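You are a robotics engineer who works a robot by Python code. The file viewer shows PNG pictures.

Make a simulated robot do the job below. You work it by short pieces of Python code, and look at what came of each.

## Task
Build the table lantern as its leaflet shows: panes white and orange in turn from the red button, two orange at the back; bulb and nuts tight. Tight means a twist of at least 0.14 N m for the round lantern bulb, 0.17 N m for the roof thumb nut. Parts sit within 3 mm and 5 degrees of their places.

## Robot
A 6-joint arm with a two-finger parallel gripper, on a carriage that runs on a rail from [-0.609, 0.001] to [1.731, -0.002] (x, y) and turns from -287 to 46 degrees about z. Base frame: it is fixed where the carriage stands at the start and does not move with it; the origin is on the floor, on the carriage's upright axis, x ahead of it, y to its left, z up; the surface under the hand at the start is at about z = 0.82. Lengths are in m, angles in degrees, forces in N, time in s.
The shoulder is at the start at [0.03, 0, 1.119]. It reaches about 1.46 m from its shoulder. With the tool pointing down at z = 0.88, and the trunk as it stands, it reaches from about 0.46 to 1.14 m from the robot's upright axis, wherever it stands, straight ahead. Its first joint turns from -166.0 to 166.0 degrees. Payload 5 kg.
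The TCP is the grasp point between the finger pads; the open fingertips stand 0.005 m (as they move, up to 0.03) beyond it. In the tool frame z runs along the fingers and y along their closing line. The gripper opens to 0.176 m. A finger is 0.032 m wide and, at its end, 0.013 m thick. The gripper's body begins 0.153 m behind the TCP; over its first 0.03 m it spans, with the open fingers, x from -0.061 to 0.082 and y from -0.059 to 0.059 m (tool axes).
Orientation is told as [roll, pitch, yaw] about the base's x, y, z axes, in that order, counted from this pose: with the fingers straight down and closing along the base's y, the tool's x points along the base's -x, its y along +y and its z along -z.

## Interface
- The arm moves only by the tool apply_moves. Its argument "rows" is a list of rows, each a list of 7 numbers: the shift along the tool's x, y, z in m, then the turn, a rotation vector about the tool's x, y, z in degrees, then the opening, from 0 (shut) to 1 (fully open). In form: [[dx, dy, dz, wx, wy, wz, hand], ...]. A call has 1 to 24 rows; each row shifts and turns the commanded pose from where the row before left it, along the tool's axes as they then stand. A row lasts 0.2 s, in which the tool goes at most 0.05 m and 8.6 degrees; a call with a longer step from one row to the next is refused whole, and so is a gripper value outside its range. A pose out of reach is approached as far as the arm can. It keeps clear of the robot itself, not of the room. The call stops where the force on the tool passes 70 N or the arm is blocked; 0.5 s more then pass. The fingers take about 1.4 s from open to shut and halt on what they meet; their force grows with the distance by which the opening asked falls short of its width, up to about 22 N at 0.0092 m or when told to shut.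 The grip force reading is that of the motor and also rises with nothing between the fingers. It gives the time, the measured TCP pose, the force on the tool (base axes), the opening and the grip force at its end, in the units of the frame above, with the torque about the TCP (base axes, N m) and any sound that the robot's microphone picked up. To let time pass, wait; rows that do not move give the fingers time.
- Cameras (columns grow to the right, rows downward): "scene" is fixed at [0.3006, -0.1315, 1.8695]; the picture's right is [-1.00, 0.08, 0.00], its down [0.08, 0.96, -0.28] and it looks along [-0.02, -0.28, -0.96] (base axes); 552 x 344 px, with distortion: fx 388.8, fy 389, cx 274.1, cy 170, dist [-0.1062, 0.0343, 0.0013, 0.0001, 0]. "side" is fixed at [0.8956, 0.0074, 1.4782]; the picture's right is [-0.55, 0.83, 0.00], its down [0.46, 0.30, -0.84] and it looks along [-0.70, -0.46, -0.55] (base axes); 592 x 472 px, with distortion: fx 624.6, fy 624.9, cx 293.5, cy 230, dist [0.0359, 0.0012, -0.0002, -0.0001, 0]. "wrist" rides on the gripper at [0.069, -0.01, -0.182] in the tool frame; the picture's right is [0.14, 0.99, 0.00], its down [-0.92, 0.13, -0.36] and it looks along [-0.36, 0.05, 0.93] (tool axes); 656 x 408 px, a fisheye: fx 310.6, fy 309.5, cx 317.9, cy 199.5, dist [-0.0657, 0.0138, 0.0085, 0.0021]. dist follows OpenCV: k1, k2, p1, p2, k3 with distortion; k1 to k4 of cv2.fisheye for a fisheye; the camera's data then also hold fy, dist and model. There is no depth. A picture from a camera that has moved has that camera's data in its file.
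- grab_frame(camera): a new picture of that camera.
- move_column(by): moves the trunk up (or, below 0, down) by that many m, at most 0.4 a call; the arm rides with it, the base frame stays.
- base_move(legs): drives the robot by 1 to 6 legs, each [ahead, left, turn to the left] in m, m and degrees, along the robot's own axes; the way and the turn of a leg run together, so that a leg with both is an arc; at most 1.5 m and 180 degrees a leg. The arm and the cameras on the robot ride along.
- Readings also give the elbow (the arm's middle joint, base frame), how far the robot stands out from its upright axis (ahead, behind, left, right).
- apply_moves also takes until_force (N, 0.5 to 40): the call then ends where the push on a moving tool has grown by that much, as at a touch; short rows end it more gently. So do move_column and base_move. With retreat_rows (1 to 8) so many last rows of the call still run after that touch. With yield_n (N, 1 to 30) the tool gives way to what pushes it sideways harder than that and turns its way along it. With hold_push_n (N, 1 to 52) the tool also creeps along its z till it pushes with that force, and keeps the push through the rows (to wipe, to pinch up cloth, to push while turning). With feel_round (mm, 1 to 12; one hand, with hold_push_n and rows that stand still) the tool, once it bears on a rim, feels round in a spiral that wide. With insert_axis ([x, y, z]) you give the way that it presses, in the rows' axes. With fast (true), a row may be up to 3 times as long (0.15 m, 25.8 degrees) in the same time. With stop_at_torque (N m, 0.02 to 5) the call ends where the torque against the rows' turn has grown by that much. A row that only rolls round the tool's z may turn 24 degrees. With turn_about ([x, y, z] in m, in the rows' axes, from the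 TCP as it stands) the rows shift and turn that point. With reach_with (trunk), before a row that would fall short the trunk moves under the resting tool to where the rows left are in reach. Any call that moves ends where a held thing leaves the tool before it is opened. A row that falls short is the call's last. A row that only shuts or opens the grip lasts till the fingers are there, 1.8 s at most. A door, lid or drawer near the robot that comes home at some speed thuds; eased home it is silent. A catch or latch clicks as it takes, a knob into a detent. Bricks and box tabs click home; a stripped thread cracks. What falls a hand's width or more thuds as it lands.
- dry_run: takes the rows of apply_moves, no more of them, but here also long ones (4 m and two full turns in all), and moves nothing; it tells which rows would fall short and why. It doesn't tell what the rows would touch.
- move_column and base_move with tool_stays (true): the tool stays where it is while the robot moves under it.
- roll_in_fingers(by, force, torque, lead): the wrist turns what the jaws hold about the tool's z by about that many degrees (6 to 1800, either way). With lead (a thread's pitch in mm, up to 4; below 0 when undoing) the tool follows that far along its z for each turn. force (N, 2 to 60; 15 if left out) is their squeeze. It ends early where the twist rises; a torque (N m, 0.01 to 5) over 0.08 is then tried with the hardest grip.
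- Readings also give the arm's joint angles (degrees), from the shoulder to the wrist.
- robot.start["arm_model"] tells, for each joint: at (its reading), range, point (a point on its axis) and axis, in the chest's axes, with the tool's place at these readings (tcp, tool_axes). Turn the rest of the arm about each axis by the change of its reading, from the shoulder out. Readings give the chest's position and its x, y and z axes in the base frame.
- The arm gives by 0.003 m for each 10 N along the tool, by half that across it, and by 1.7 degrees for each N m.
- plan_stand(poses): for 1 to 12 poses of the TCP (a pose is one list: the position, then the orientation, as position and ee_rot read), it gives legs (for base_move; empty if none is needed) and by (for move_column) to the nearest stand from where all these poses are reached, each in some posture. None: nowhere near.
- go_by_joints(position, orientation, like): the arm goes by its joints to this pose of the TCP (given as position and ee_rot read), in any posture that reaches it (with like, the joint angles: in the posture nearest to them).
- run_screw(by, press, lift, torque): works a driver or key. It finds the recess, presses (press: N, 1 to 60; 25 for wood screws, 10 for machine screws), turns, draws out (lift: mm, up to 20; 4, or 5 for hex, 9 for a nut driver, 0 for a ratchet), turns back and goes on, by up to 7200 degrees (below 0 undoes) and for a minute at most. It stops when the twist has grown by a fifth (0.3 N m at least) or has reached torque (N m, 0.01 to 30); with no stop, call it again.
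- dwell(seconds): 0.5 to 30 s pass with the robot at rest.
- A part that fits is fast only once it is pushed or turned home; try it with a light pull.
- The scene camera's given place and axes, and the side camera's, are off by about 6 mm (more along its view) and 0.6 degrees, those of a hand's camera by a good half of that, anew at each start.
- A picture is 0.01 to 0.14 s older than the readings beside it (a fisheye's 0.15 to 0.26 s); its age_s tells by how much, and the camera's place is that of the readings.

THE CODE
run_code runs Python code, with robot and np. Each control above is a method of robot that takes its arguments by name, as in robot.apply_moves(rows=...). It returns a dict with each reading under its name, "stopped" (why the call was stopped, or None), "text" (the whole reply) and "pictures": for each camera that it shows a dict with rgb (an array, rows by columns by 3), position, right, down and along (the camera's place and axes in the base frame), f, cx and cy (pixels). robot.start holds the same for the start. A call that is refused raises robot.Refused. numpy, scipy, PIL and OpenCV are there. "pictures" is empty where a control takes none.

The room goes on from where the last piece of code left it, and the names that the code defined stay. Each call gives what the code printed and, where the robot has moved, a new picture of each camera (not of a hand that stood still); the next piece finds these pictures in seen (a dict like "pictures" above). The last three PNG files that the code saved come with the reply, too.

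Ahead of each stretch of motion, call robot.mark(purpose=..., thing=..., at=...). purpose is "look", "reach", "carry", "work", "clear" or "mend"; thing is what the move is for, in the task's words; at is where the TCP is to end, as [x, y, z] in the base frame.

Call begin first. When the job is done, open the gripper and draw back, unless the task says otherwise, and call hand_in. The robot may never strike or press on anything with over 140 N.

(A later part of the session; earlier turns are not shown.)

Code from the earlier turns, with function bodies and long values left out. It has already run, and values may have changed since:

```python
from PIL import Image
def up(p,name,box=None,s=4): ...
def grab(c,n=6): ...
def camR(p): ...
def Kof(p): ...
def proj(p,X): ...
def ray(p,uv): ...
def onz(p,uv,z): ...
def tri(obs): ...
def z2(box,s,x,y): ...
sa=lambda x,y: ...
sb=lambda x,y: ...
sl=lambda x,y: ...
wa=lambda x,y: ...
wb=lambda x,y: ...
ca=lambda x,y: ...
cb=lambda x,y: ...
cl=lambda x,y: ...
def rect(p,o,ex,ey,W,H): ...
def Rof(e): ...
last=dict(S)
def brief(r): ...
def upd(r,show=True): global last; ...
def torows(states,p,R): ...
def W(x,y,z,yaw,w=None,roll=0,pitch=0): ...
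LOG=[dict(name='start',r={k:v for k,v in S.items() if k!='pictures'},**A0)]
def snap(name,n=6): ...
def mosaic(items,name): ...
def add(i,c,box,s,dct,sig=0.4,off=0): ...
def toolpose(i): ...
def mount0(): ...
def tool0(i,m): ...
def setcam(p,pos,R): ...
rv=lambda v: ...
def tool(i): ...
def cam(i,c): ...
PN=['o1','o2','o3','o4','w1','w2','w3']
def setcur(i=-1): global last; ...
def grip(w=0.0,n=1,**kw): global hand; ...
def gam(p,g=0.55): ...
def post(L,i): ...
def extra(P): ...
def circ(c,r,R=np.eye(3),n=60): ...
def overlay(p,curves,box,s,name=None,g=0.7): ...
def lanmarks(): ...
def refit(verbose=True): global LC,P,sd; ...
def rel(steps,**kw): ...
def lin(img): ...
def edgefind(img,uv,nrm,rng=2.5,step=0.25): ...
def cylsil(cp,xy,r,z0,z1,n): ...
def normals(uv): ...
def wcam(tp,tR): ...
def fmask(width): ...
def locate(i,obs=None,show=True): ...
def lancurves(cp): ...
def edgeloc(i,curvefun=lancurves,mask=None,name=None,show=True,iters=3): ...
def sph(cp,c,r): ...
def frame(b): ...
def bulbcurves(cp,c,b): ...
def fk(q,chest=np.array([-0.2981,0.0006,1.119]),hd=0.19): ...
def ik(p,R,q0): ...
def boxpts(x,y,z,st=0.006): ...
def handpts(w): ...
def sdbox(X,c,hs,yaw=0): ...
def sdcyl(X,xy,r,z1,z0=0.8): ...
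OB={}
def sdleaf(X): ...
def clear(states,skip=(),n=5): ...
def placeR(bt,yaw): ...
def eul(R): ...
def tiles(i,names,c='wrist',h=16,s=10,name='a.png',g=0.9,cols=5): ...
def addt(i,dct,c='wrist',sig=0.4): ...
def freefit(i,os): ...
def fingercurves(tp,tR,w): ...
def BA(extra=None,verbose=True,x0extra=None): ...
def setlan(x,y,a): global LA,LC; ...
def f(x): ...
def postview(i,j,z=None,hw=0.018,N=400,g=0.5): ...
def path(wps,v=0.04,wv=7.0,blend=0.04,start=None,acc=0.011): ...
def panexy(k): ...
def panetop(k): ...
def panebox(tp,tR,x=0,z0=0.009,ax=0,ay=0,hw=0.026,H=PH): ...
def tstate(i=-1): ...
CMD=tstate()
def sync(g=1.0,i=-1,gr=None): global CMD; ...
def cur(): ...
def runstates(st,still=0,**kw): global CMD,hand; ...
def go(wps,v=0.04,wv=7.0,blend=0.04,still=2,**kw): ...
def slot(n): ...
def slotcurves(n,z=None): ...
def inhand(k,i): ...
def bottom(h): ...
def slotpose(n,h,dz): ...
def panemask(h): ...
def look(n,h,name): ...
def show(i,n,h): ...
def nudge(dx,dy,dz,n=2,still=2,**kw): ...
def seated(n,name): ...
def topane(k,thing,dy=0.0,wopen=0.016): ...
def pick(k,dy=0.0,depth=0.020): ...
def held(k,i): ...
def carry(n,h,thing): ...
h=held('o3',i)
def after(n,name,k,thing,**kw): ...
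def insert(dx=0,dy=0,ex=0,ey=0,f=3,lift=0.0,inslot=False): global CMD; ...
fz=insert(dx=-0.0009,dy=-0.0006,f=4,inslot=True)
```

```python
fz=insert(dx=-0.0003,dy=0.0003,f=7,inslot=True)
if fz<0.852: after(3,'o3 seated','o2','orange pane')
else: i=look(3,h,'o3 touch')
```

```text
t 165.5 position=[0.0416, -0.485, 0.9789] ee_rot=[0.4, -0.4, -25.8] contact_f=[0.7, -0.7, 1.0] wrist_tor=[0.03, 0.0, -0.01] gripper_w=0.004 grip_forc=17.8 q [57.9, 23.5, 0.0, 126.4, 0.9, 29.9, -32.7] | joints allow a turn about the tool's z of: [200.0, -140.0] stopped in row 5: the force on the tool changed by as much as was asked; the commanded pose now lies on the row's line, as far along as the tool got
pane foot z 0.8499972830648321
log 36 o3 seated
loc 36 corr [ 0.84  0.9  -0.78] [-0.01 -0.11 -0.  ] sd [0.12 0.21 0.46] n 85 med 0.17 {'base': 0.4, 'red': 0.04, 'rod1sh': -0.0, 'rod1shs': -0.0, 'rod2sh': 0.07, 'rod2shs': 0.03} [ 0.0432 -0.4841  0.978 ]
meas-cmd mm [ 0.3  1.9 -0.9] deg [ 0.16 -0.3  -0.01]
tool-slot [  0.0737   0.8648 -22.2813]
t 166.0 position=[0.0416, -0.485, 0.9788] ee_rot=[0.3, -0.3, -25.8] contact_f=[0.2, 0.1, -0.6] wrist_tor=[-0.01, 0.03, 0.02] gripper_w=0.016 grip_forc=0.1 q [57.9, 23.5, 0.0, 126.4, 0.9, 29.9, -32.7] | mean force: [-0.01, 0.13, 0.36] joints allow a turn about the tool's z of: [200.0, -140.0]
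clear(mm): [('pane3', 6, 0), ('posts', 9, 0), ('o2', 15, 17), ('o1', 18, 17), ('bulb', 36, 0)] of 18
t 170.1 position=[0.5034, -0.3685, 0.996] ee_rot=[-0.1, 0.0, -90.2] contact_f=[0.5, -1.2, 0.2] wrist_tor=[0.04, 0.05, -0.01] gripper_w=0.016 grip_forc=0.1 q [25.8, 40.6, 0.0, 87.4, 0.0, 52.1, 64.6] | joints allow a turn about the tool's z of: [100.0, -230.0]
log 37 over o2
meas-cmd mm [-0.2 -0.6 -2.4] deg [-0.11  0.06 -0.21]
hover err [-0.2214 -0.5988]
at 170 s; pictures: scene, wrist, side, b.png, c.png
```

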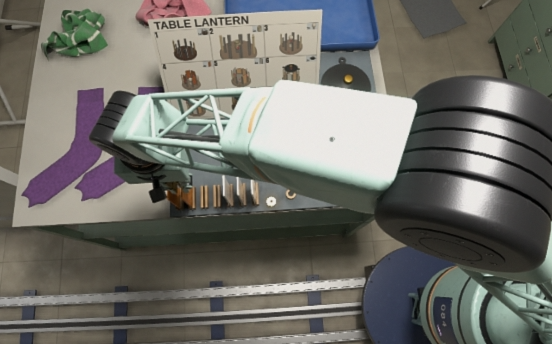

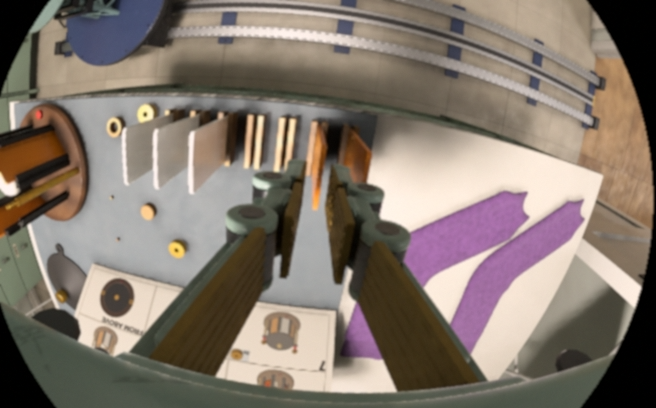

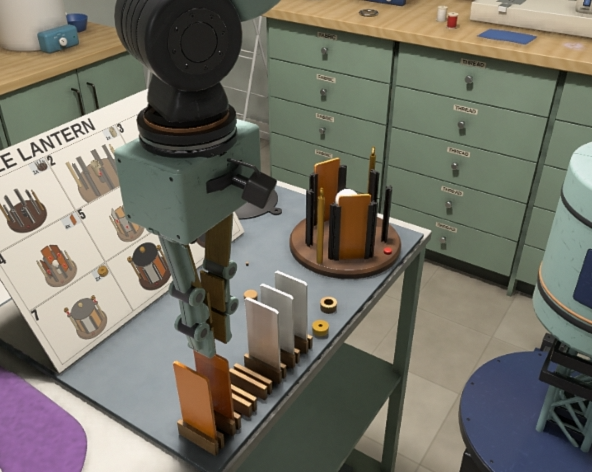

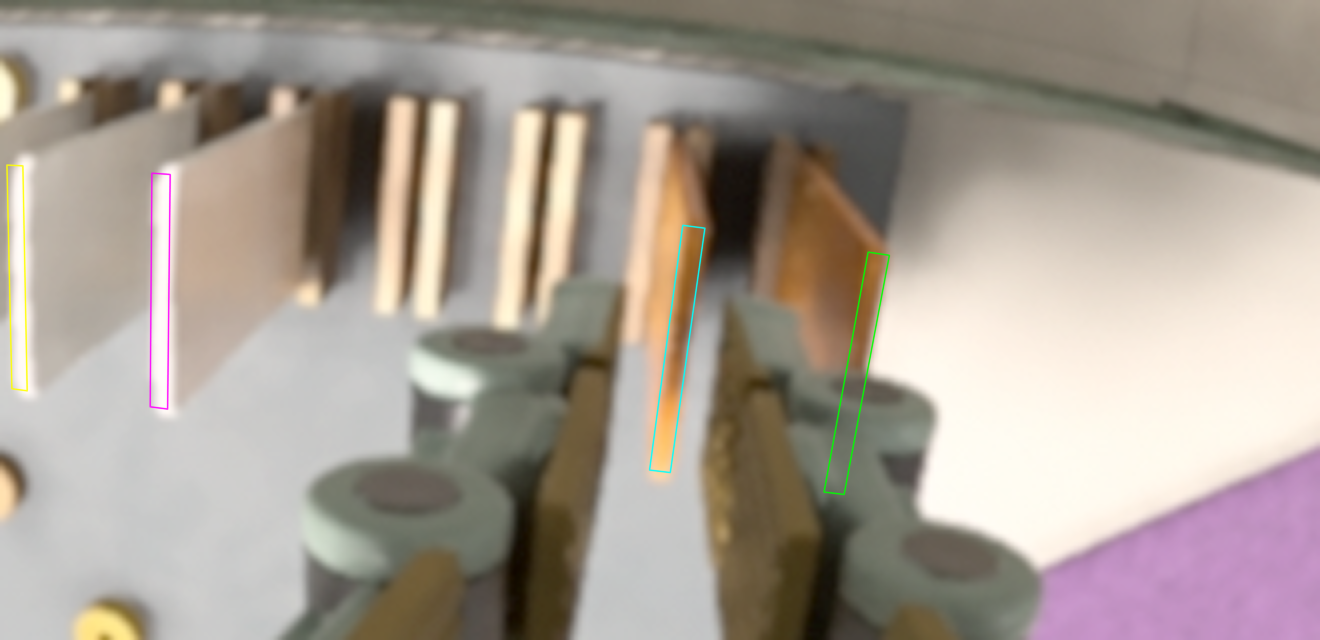

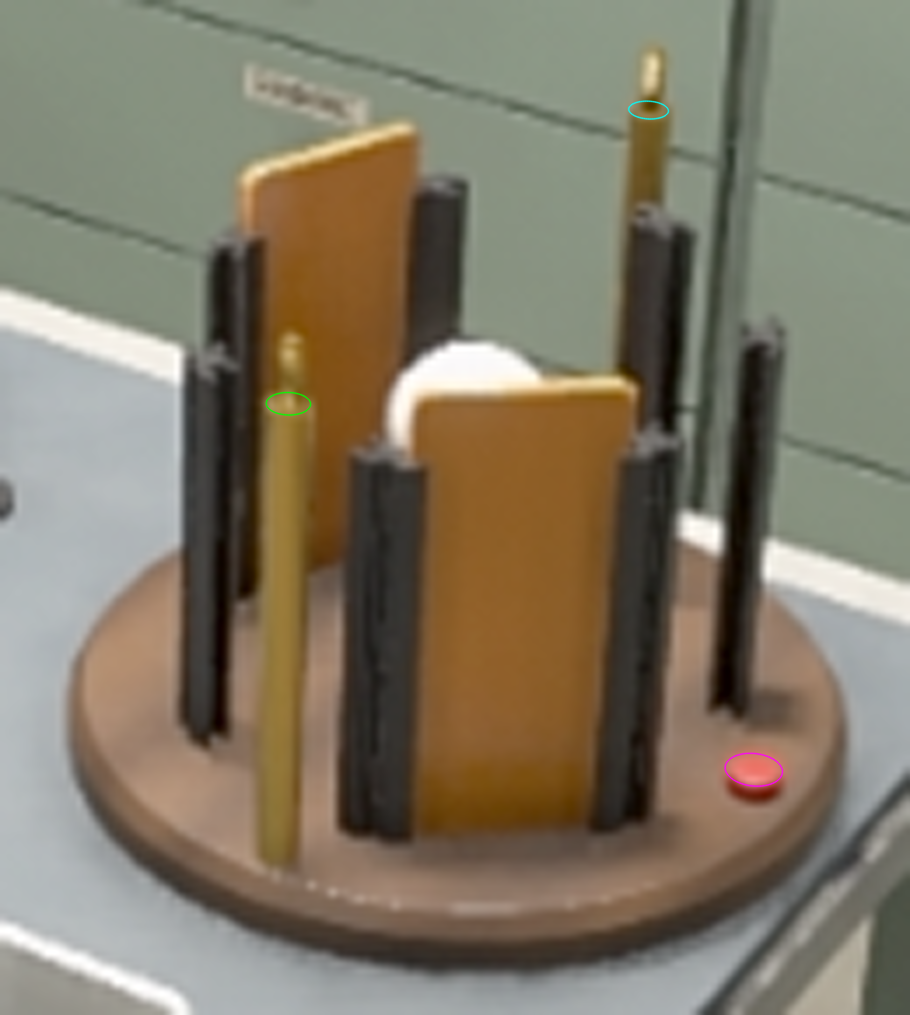

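```python
ZP=0.957
def held(k,i):
    h=inhand(k,i); h.update(ax=0.25,ay=h['ay']+0.2,z0=h['z0']-0.0005); print(h); return h
CMD[2]-=0.001
i=pick('o2'); assert 0.002<last['gripper_width']<0.0055
h=held('o2',i)
r=carry(4,h,'orange pane')
i=look(4,h,'o2 hover')
```

```text
t 171.3 position=[0.5029, -0.3683, 0.9627] ee_rot=[-0.2, 0.0, -90.1] contact_f=[-0.5, -0.4, -0.4] wrist_tor=[0.0, 0.03, -0.03] gripper_w=0.016 grip_forc=0.1 q [25.8, 42.2, 0.0, 88.7, 0.0, 49.2, 64.5] | joints allow a turn about the tool's z of: [100.0, -230.0]
t 172.3 position=[0.5029, -0.3683, 0.9628] ee_rot=[-0.1, 0.0, -90.1] contact_f=[-0.9, -0.5, 0.7] wrist_tor=[0.05, 0.04, 0.03] gripper_w=0.0039 grip_forc=17.4 q [25.8, 42.2, 0.0, 88.7, 0.0, 49.2, 64.6] | mean force: [0.03, 0.17, 0.07] joints allow a turn about the tool's z of: [100.0, -230.0]
log 38 grip o2
meas-cmd mm [-0.2 -0.1  1.5] deg [-0.09  0.   -0.12]
{'x': np.float64(0.00012992011329823202), 'z0': np.float64(0.009181296287894188), 'ax': 0.25, 'ay': np.float64(0.19695015789931977)}
t 177.0 position=[0.0974, -0.4841, 1.0944] ee_rot=[0.5, -0.3, -154.5] contact_f=[0.0, -0.9, 0.1] wrist_tor=[0.01, 0.02, 0.02] gripper_w=0.0039 grip_forc=17.7 q [53.0, 17.5, 0.0, 117.0, -0.6, 45.1, 102.1] | mean force: [-0.01, -0.04, -0.39] joints allow a turn about the tool's z of: [70.0, -270.0]
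log 39 o2 hover
read [ 0.0976 -0.4847  1.0945]
loc 39 corr [-0.41 -1.02 -1.02] [-0.07  0.09  0.06] sd [0.21 0.25 0.49] n 158 med 0.17 {'base': 0.58, 'red': -0.11, 'rod1sh': -0.11, 'rod1shs': -0.03, 'rod2sh': -0.05, 'rod2shs': -0.1} [ 0.0972 -0.4858  1.0935]
bottom-slot in tool axes mm [-2.34  0.75 -3.79] yaw err -0.08 meas-cmd [-1.41 -0.83 -1.18  0.25 -0.29 -0.08]
at 177 s; pictures: scene, wrist, side, a.png, b.png
```

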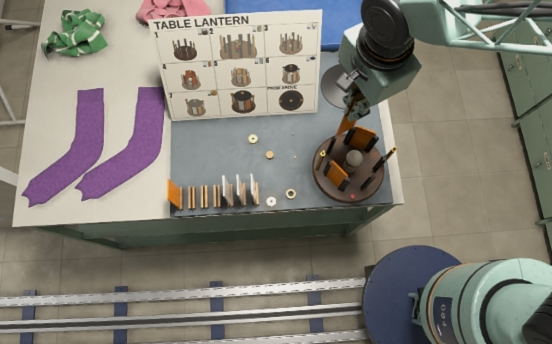

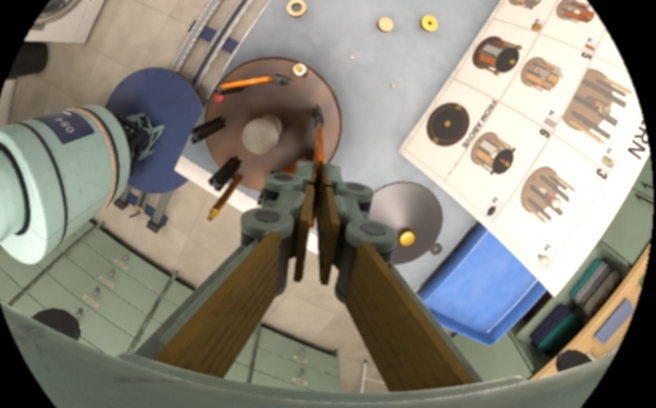

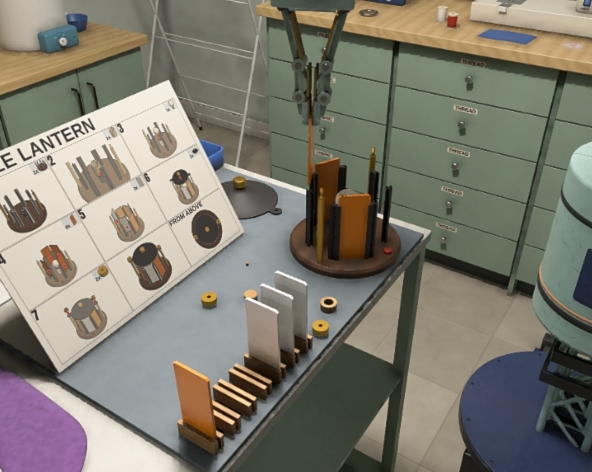

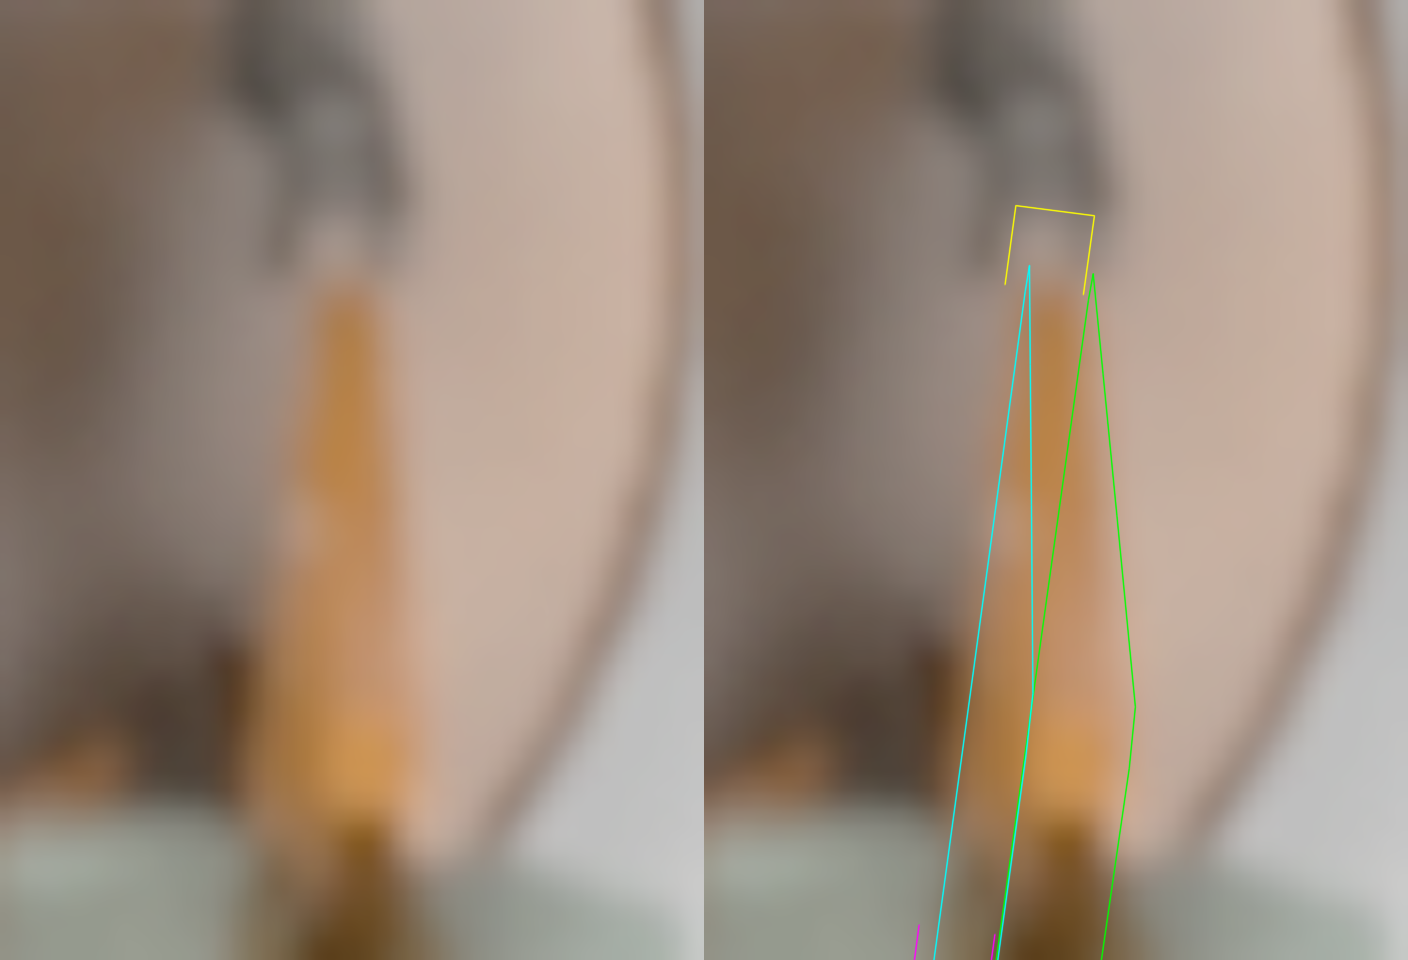

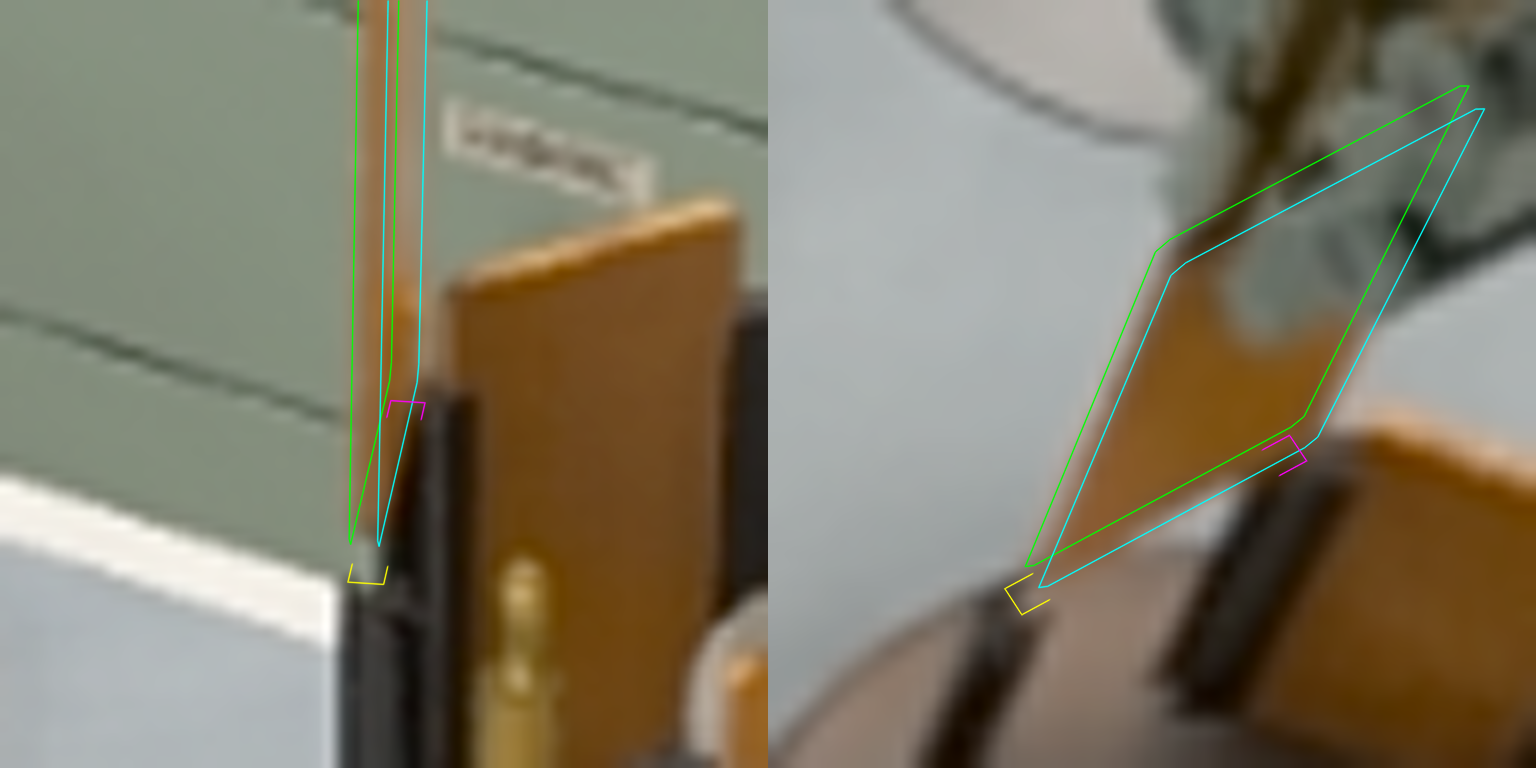

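```python
r=nudge(0.0026,-0.0008,0.0008,still=3)
i=look(4,h,'o2 hover 2')
```

```text
t 178.1 position=[0.0999, -0.4823, 1.0949] ee_rot=[0.5, -0.3, -154.5] contact_f=[-0.1, -0.4, 0.2] wrist_tor=[0.04, 0.0, 0.01] gripper_w=0.0039 grip_forc=17.5 q [52.7, 17.5, 0.0, 117.0, -0.6, 45.1, 102.4] | mean force: [0.0, 0.05, -0.06] joints allow a turn about the tool's z of: [70.0, -270.0]
log 40 o2 hover 2
read [ 0.1003 -0.4828  1.0943]
loc 40 corr [ 0.41 -1.98  0.28] [-0.15 -0.07 -0.05] sd [0.22 0.25 0.51] n 125 med 0.19 {'base': -0.39, 'red': -0.1, 'rod1sh': 0.19, 'rod1shs': -0.02, 'rod2sh': 0.19, 'rod2shs': -0.01} [ 0.1007 -0.4848  1.0946]
bottom-slot in tool axes mm [ 1.8   1.77 -4.89] yaw err -0.2 meas-cmd [ 0.13 -1.72  0.71  0.4  -0.07 -0.2 ]
at 178 s; pictures: scene, wrist, side, a.png, b.png
```

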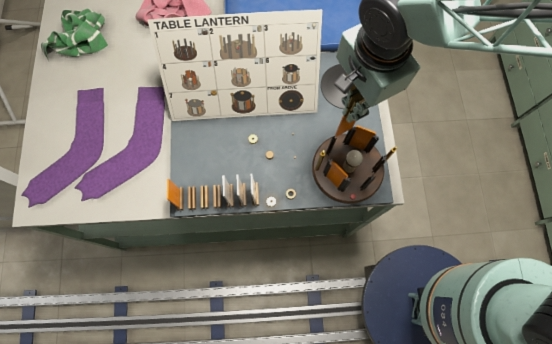

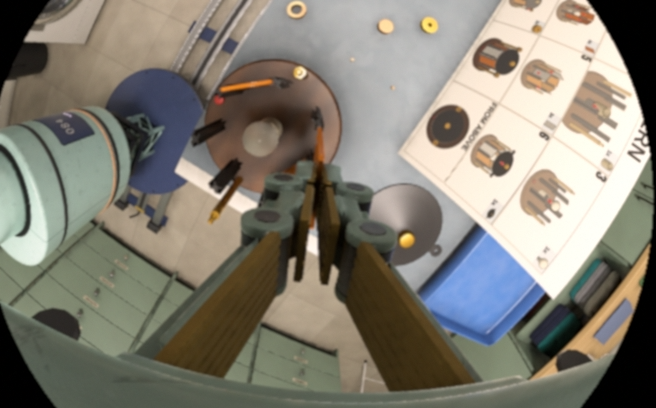

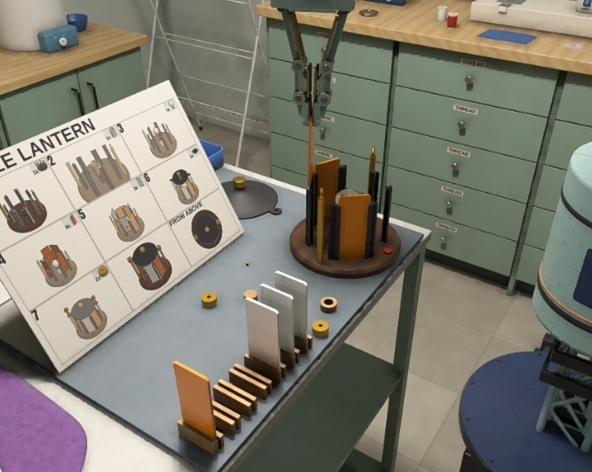

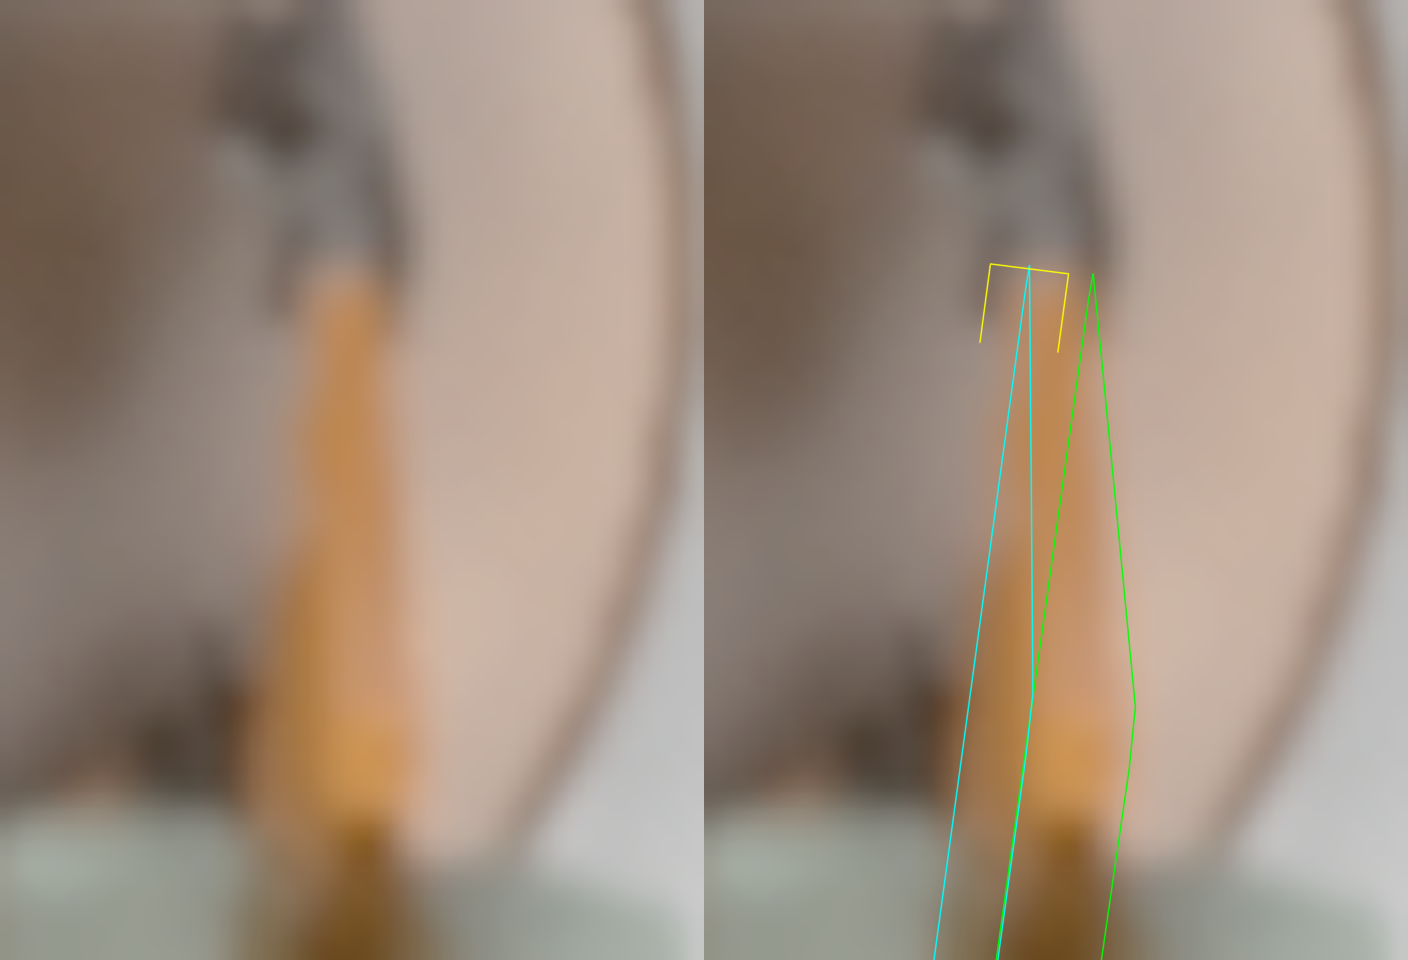

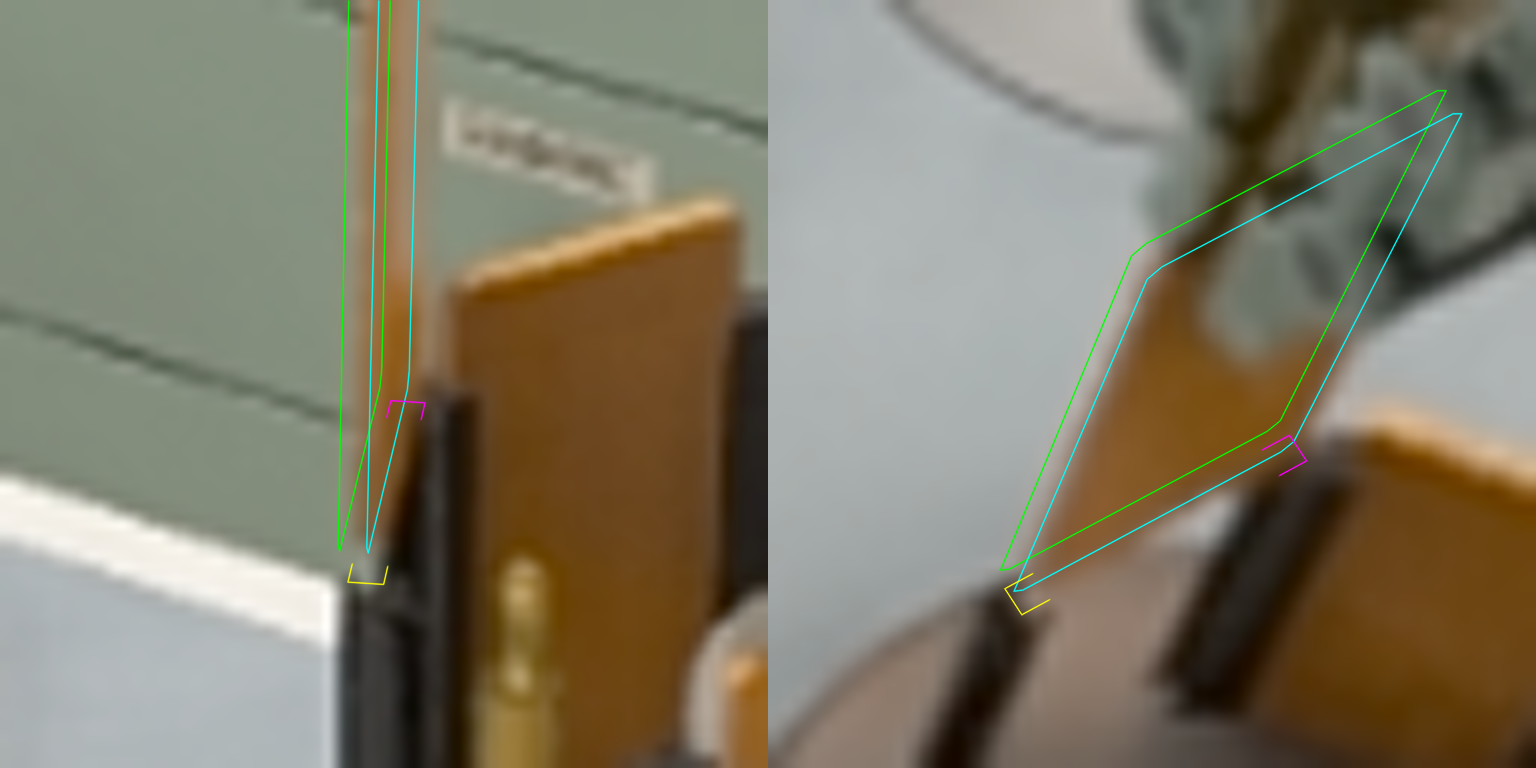

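```python
def seated(n,name):
    global CMD
    d=snap(name); i=len(LOG)-1; sync(0.6,i,0.5); CMD[2]-=0.001
    c,nv,yaw=slot(n); print('tool-slot',Rof([0,0,yaw]).T@(tool(i)[0]-c)*1e3)
    OB['pane%d'%n]=lambda X,c=c,yaw=yaw:sdbox(X,[c[0],c[1],0.91],[.026,.002,.063],yaw)
    return i
def look(n,h,name):
    d=snap(name); i=len(LOG)-1; show(i,n,h); return i
fz=insert(dy=-0.0001,ey=0.0005,f=5)
if fz<0.852: after(4,'o2 seated','o1','orange pane')
else: i=look(4,h,'o2 touch')
```

```text
t 183.9 position=[0.1006, -0.4842, 0.9822] ee_rot=[0.5, -0.2, -154.4] contact_f=[-1.5, 0.2, 2.2] wrist_tor=[0.06, 0.04, 0.01] gripper_w=0.0039 grip_forc=17.3 q [52.9, 25.1, 0.0, 122.6, -0.6, 31.9, 102.3] | joints allow a turn about the tool's z of: [70.0, -270.0] stopped in row 21: the force on the tool changed by as much as was asked; the commanded pose now lies on the row's line, as far along as the tool got
pane foot z 0.8495209040864864
log 41 o2 seated
meas-cmd mm [-0.5 -0.   1. ] deg [ 0.19  0.02 -0.08]
tool-slot [  2.1062  -0.6996 -25.1352]
t 184.4 position=[0.1011, -0.4839, 0.9803] ee_rot=[0.5, -0.3, -154.5] contact_f=[0.0, -1.0, -0.8] wrist_tor=[0.01, -0.01, 0.01] gripper_w=0.016 grip_forc=0.1 q [52.7, 25.1, 0.0, 122.6, -0.7, 31.9, 102.5] | mean force: [-1.36, -0.27, 0.25] joints allow a turn about the tool's z of: [70.0, -270.0]
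clear(mm): [('pane4', 5, 0), ('posts', 10, 0), ('o1', 15, 16), ('pane3', 19, 0), ('bulb', 38, 0)] of 17
t 188.4 position=[0.5384, -0.3679, 0.9972] ee_rot=[-0.2, 0.0, -90.1] contact_f=[0.0, -0.3, 0.3] wrist_tor=[-0.02, 0.01, 0.0] gripper_w=0.016 grip_forc=0.1 q [24.7, 43.0, 0.0, 81.9, -0.3, 55.2, 65.7] | joints allow a turn about the tool's z of: [100.0, -230.0]
log 42 over o1
meas-cmd mm [ 0.9 -0.1 -0.4] deg [-0.26 -0.12 -0.07]
hover err [ 0.8533 -0.1271]
at 188 s; pictures: scene, wrist, side, b.png, c.png
```

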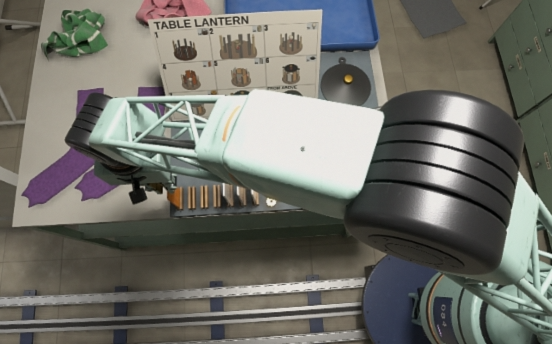

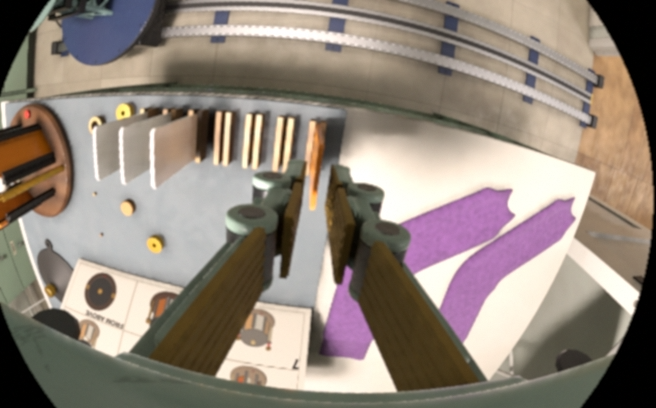

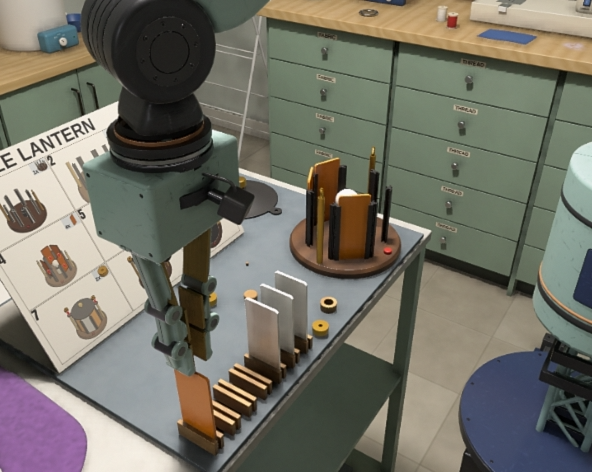

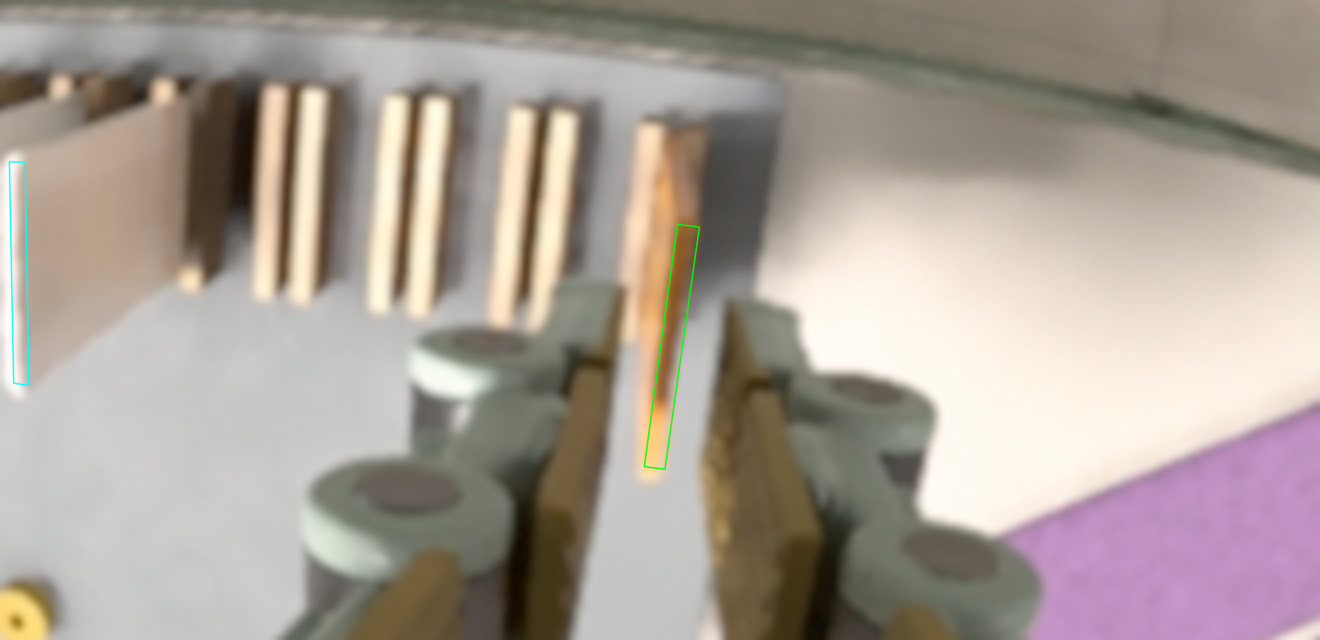

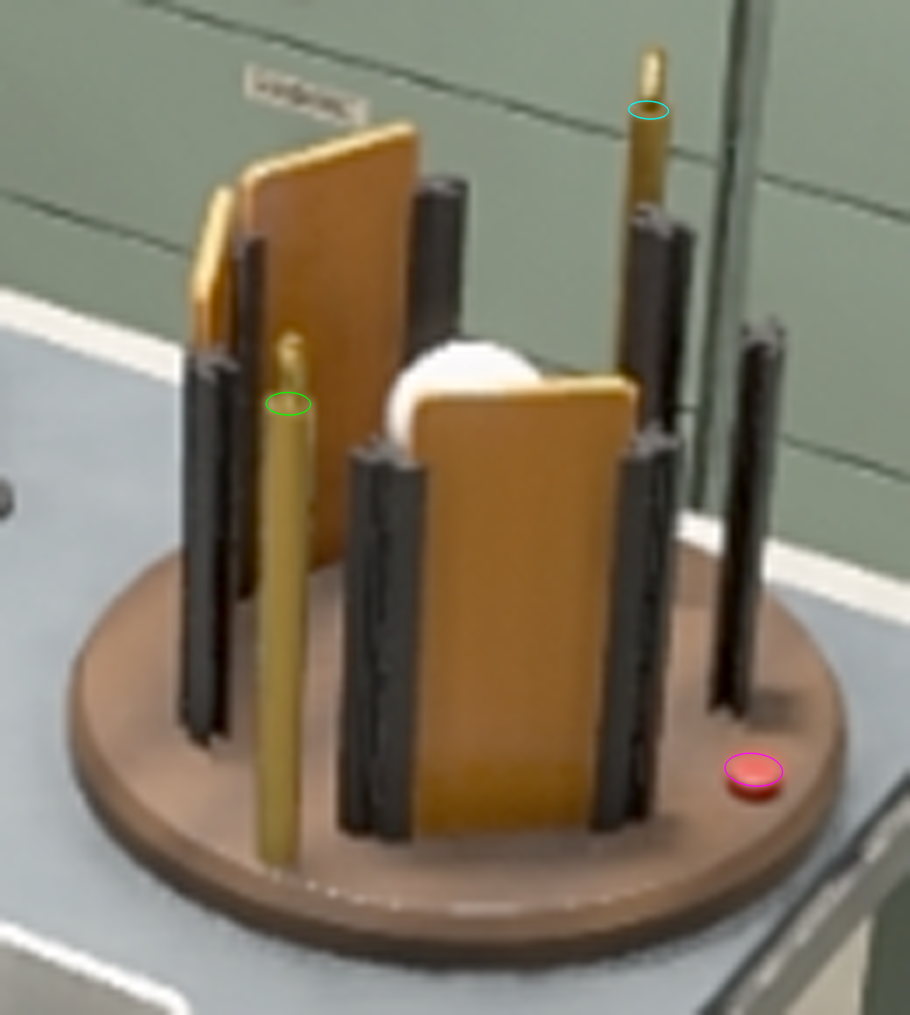

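```python
i=pick('o1'); assert 0.002<last['gripper_width']<0.0055
h=held('o1',i)
r=carry(1,h,'orange pane')
i=look(1,h,'o1 hover')
```

```text
t 189.7 position=[0.5351, -0.3683, 0.9635] ee_rot=[-0.2, 0.0, -90.1] contact_f=[-0.3, 0.1, 0.8] wrist_tor=[-0.01, -0.05, 0.01] gripper_w=0.016 grip_forc=0.1 q [24.8, 44.5, 0.0, 83.6, -0.3, 52.0, 65.7] | joints allow a turn about the tool's z of: [100.0, -230.0]
t 190.6 position=[0.535, -0.3683, 0.9637] ee_rot=[-0.2, 0.0, -90.1] contact_f=[-0.5, 0.0, 0.2] wrist_tor=[-0.03, -0.01, 0.0] gripper_w=0.004 grip_forc=17.6 q [24.8, 44.5, 0.0, 83.7, -0.3, 52.0, 65.7] | mean force: [-0.12, -0.08, -0.04] joints allow a turn about the tool's z of: [100.0, -230.0]
log 43 grip o1
meas-cmd mm [-2.1 -0.2  0.6] deg [-0.23 -0.1  -0.13]
{'x': np.float64(0.0002292752293500806), 'z0': np.float64(0.008273272914824223), 'ax': 0.25, 'ay': np.float64(0.30431044247616457)}
t 195.5 position=[0.0217, -0.3884, 1.0935] ee_rot=[0.1, -0.1, -128.5] contact_f=[0.0, 0.4, -0.7] wrist_tor=[-0.03, -0.03, -0.01] gripper_w=0.004 grip_forc=17.8 q [53.5, 8.8, 0.0, 130.6, -0.1, 40.5, 75.3] | mean force: [-0.05, 0.01, -0.47] joints allow a turn about the tool's z of: [90.0, -240.0]
log 44 o1 hover
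bottom-slot in tool axes mm [-0.49  1.39 -4.19] yaw err 0.1 meas-cmd [ 0.87 -1.65 -0.81 -0.14  0.12  0.1 ]
at 196 s; pictures: scene, wrist, side, a.png, b.png
```

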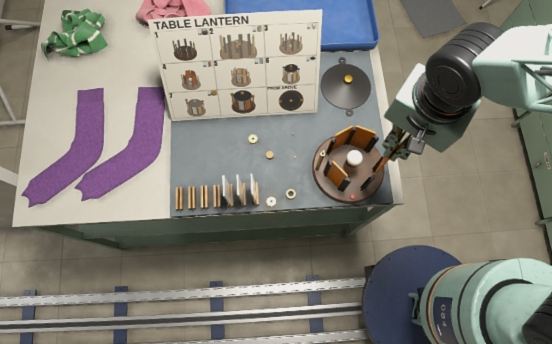

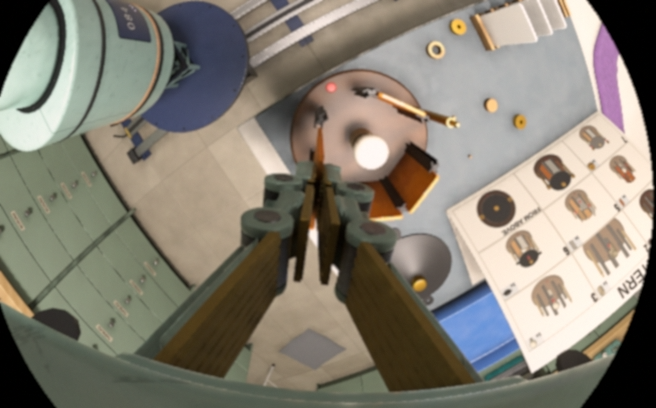

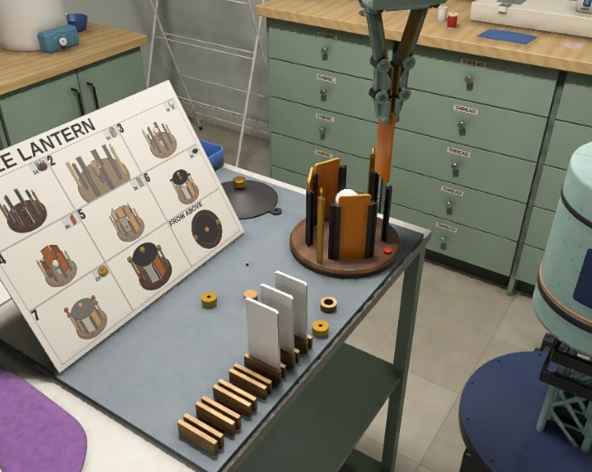

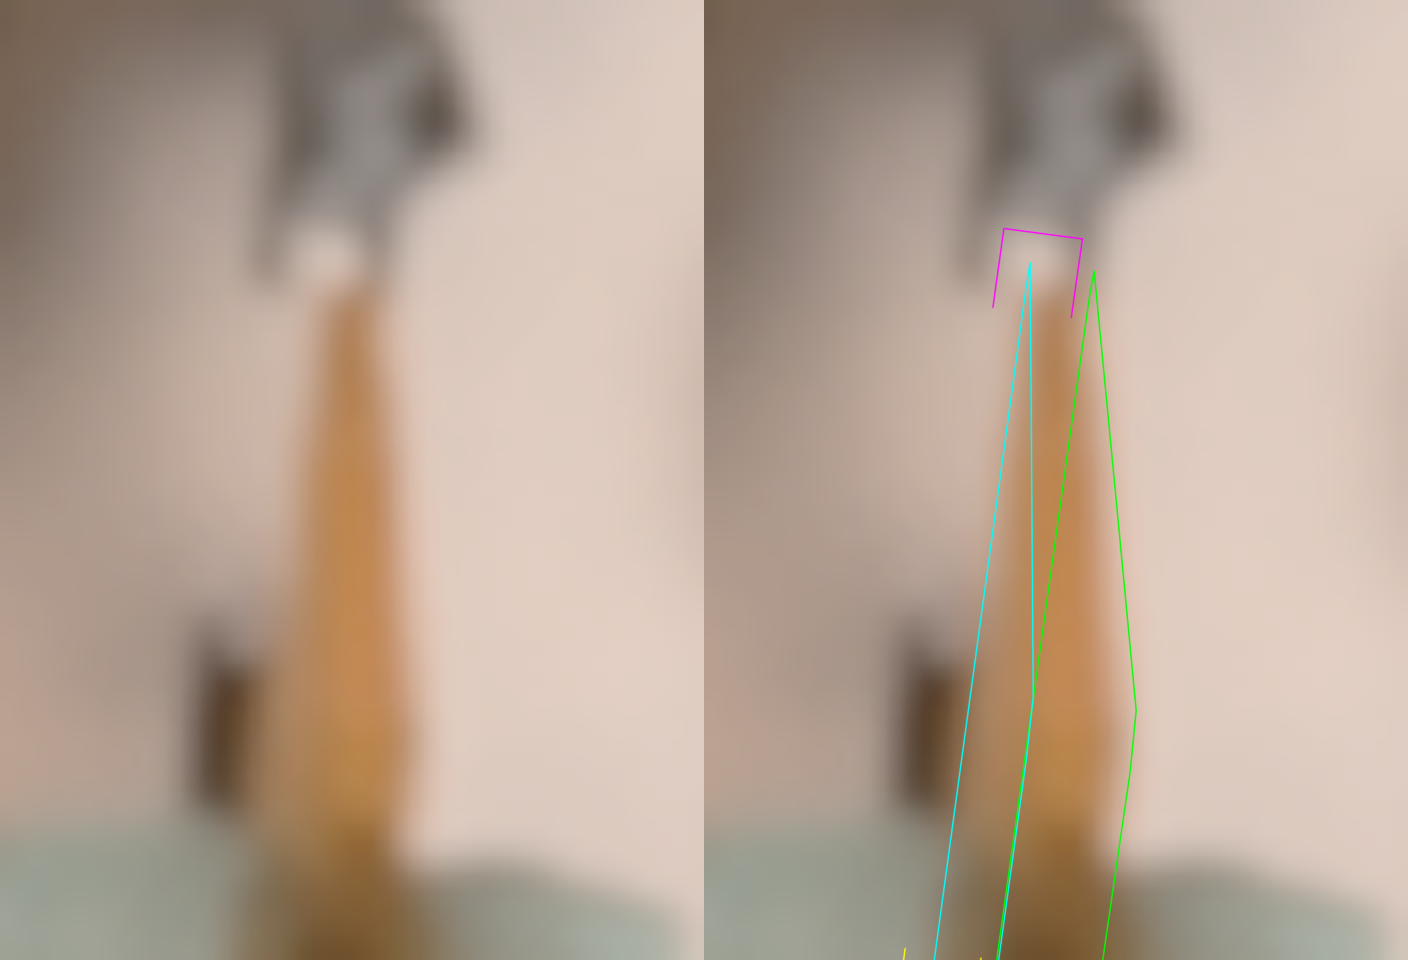

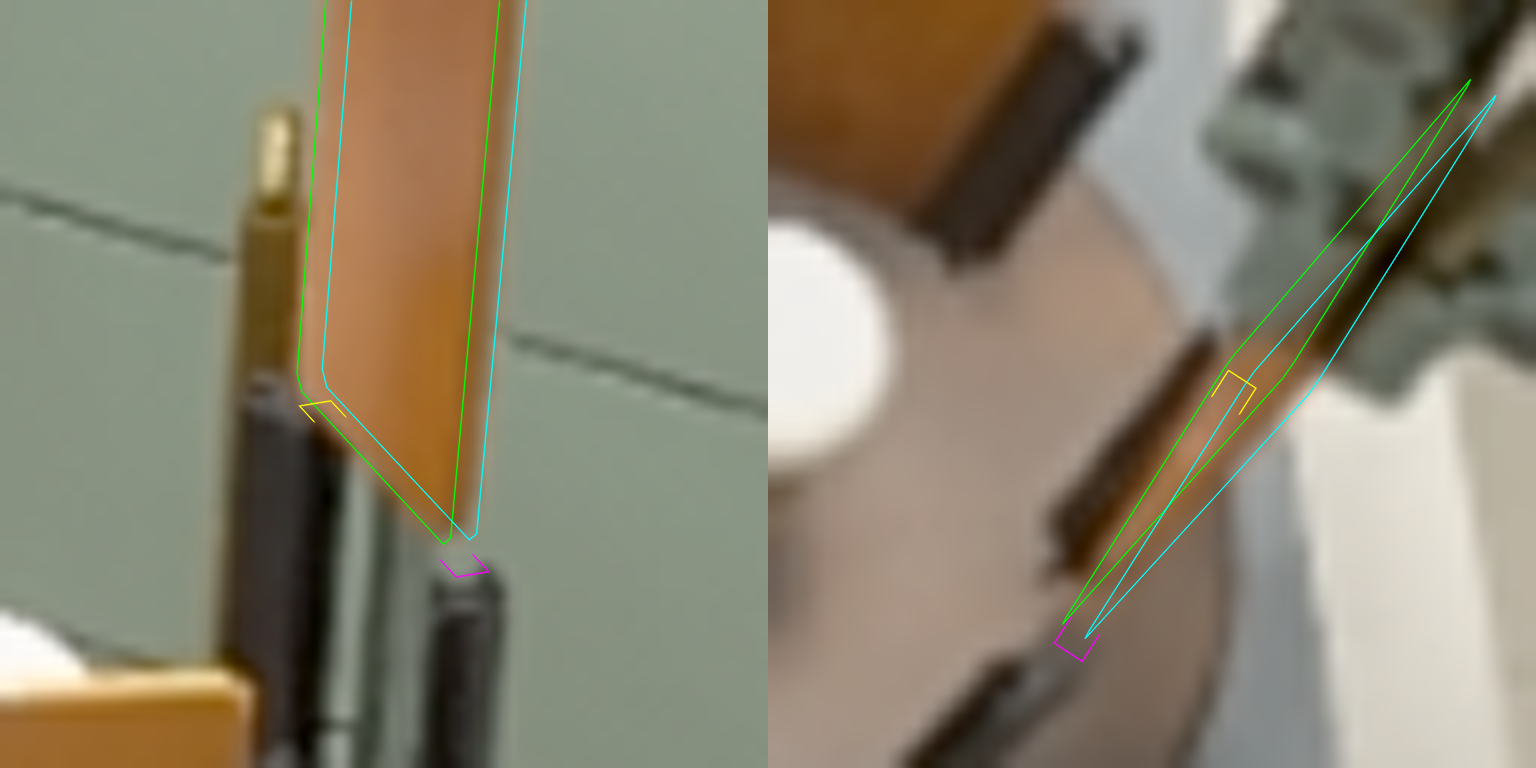

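```python
r=nudge(0.0007,-0.0016,0.001,still=3)
i=look(1,h,'o1 hover 2')
```

```text
t 196.6 position=[0.0198, -0.388, 1.0919] ee_rot=[0.1, -0.1, -128.5] contact_f=[0.5, 0.1, -0.3] wrist_tor=[-0.03, 0.03, 0.0] gripper_w=0.004 grip_forc=17.6 q [53.6, 8.8, 0.0, 130.8, -0.1, 40.3, 75.2] | mean force: [-0.22, 0.02, -0.2] joints allow a turn about the tool's z of: [90.0, -240.0]
log 45 o1 hover 2
bottom-slot in tool axes mm [-0.52 -0.25 -3.41] yaw err 0.16 meas-cmd [ 0.34 -2.3  -0.58 -0.15  0.16  0.16]
at 197 s; pictures: scene, wrist, side, a.png, b.png
```

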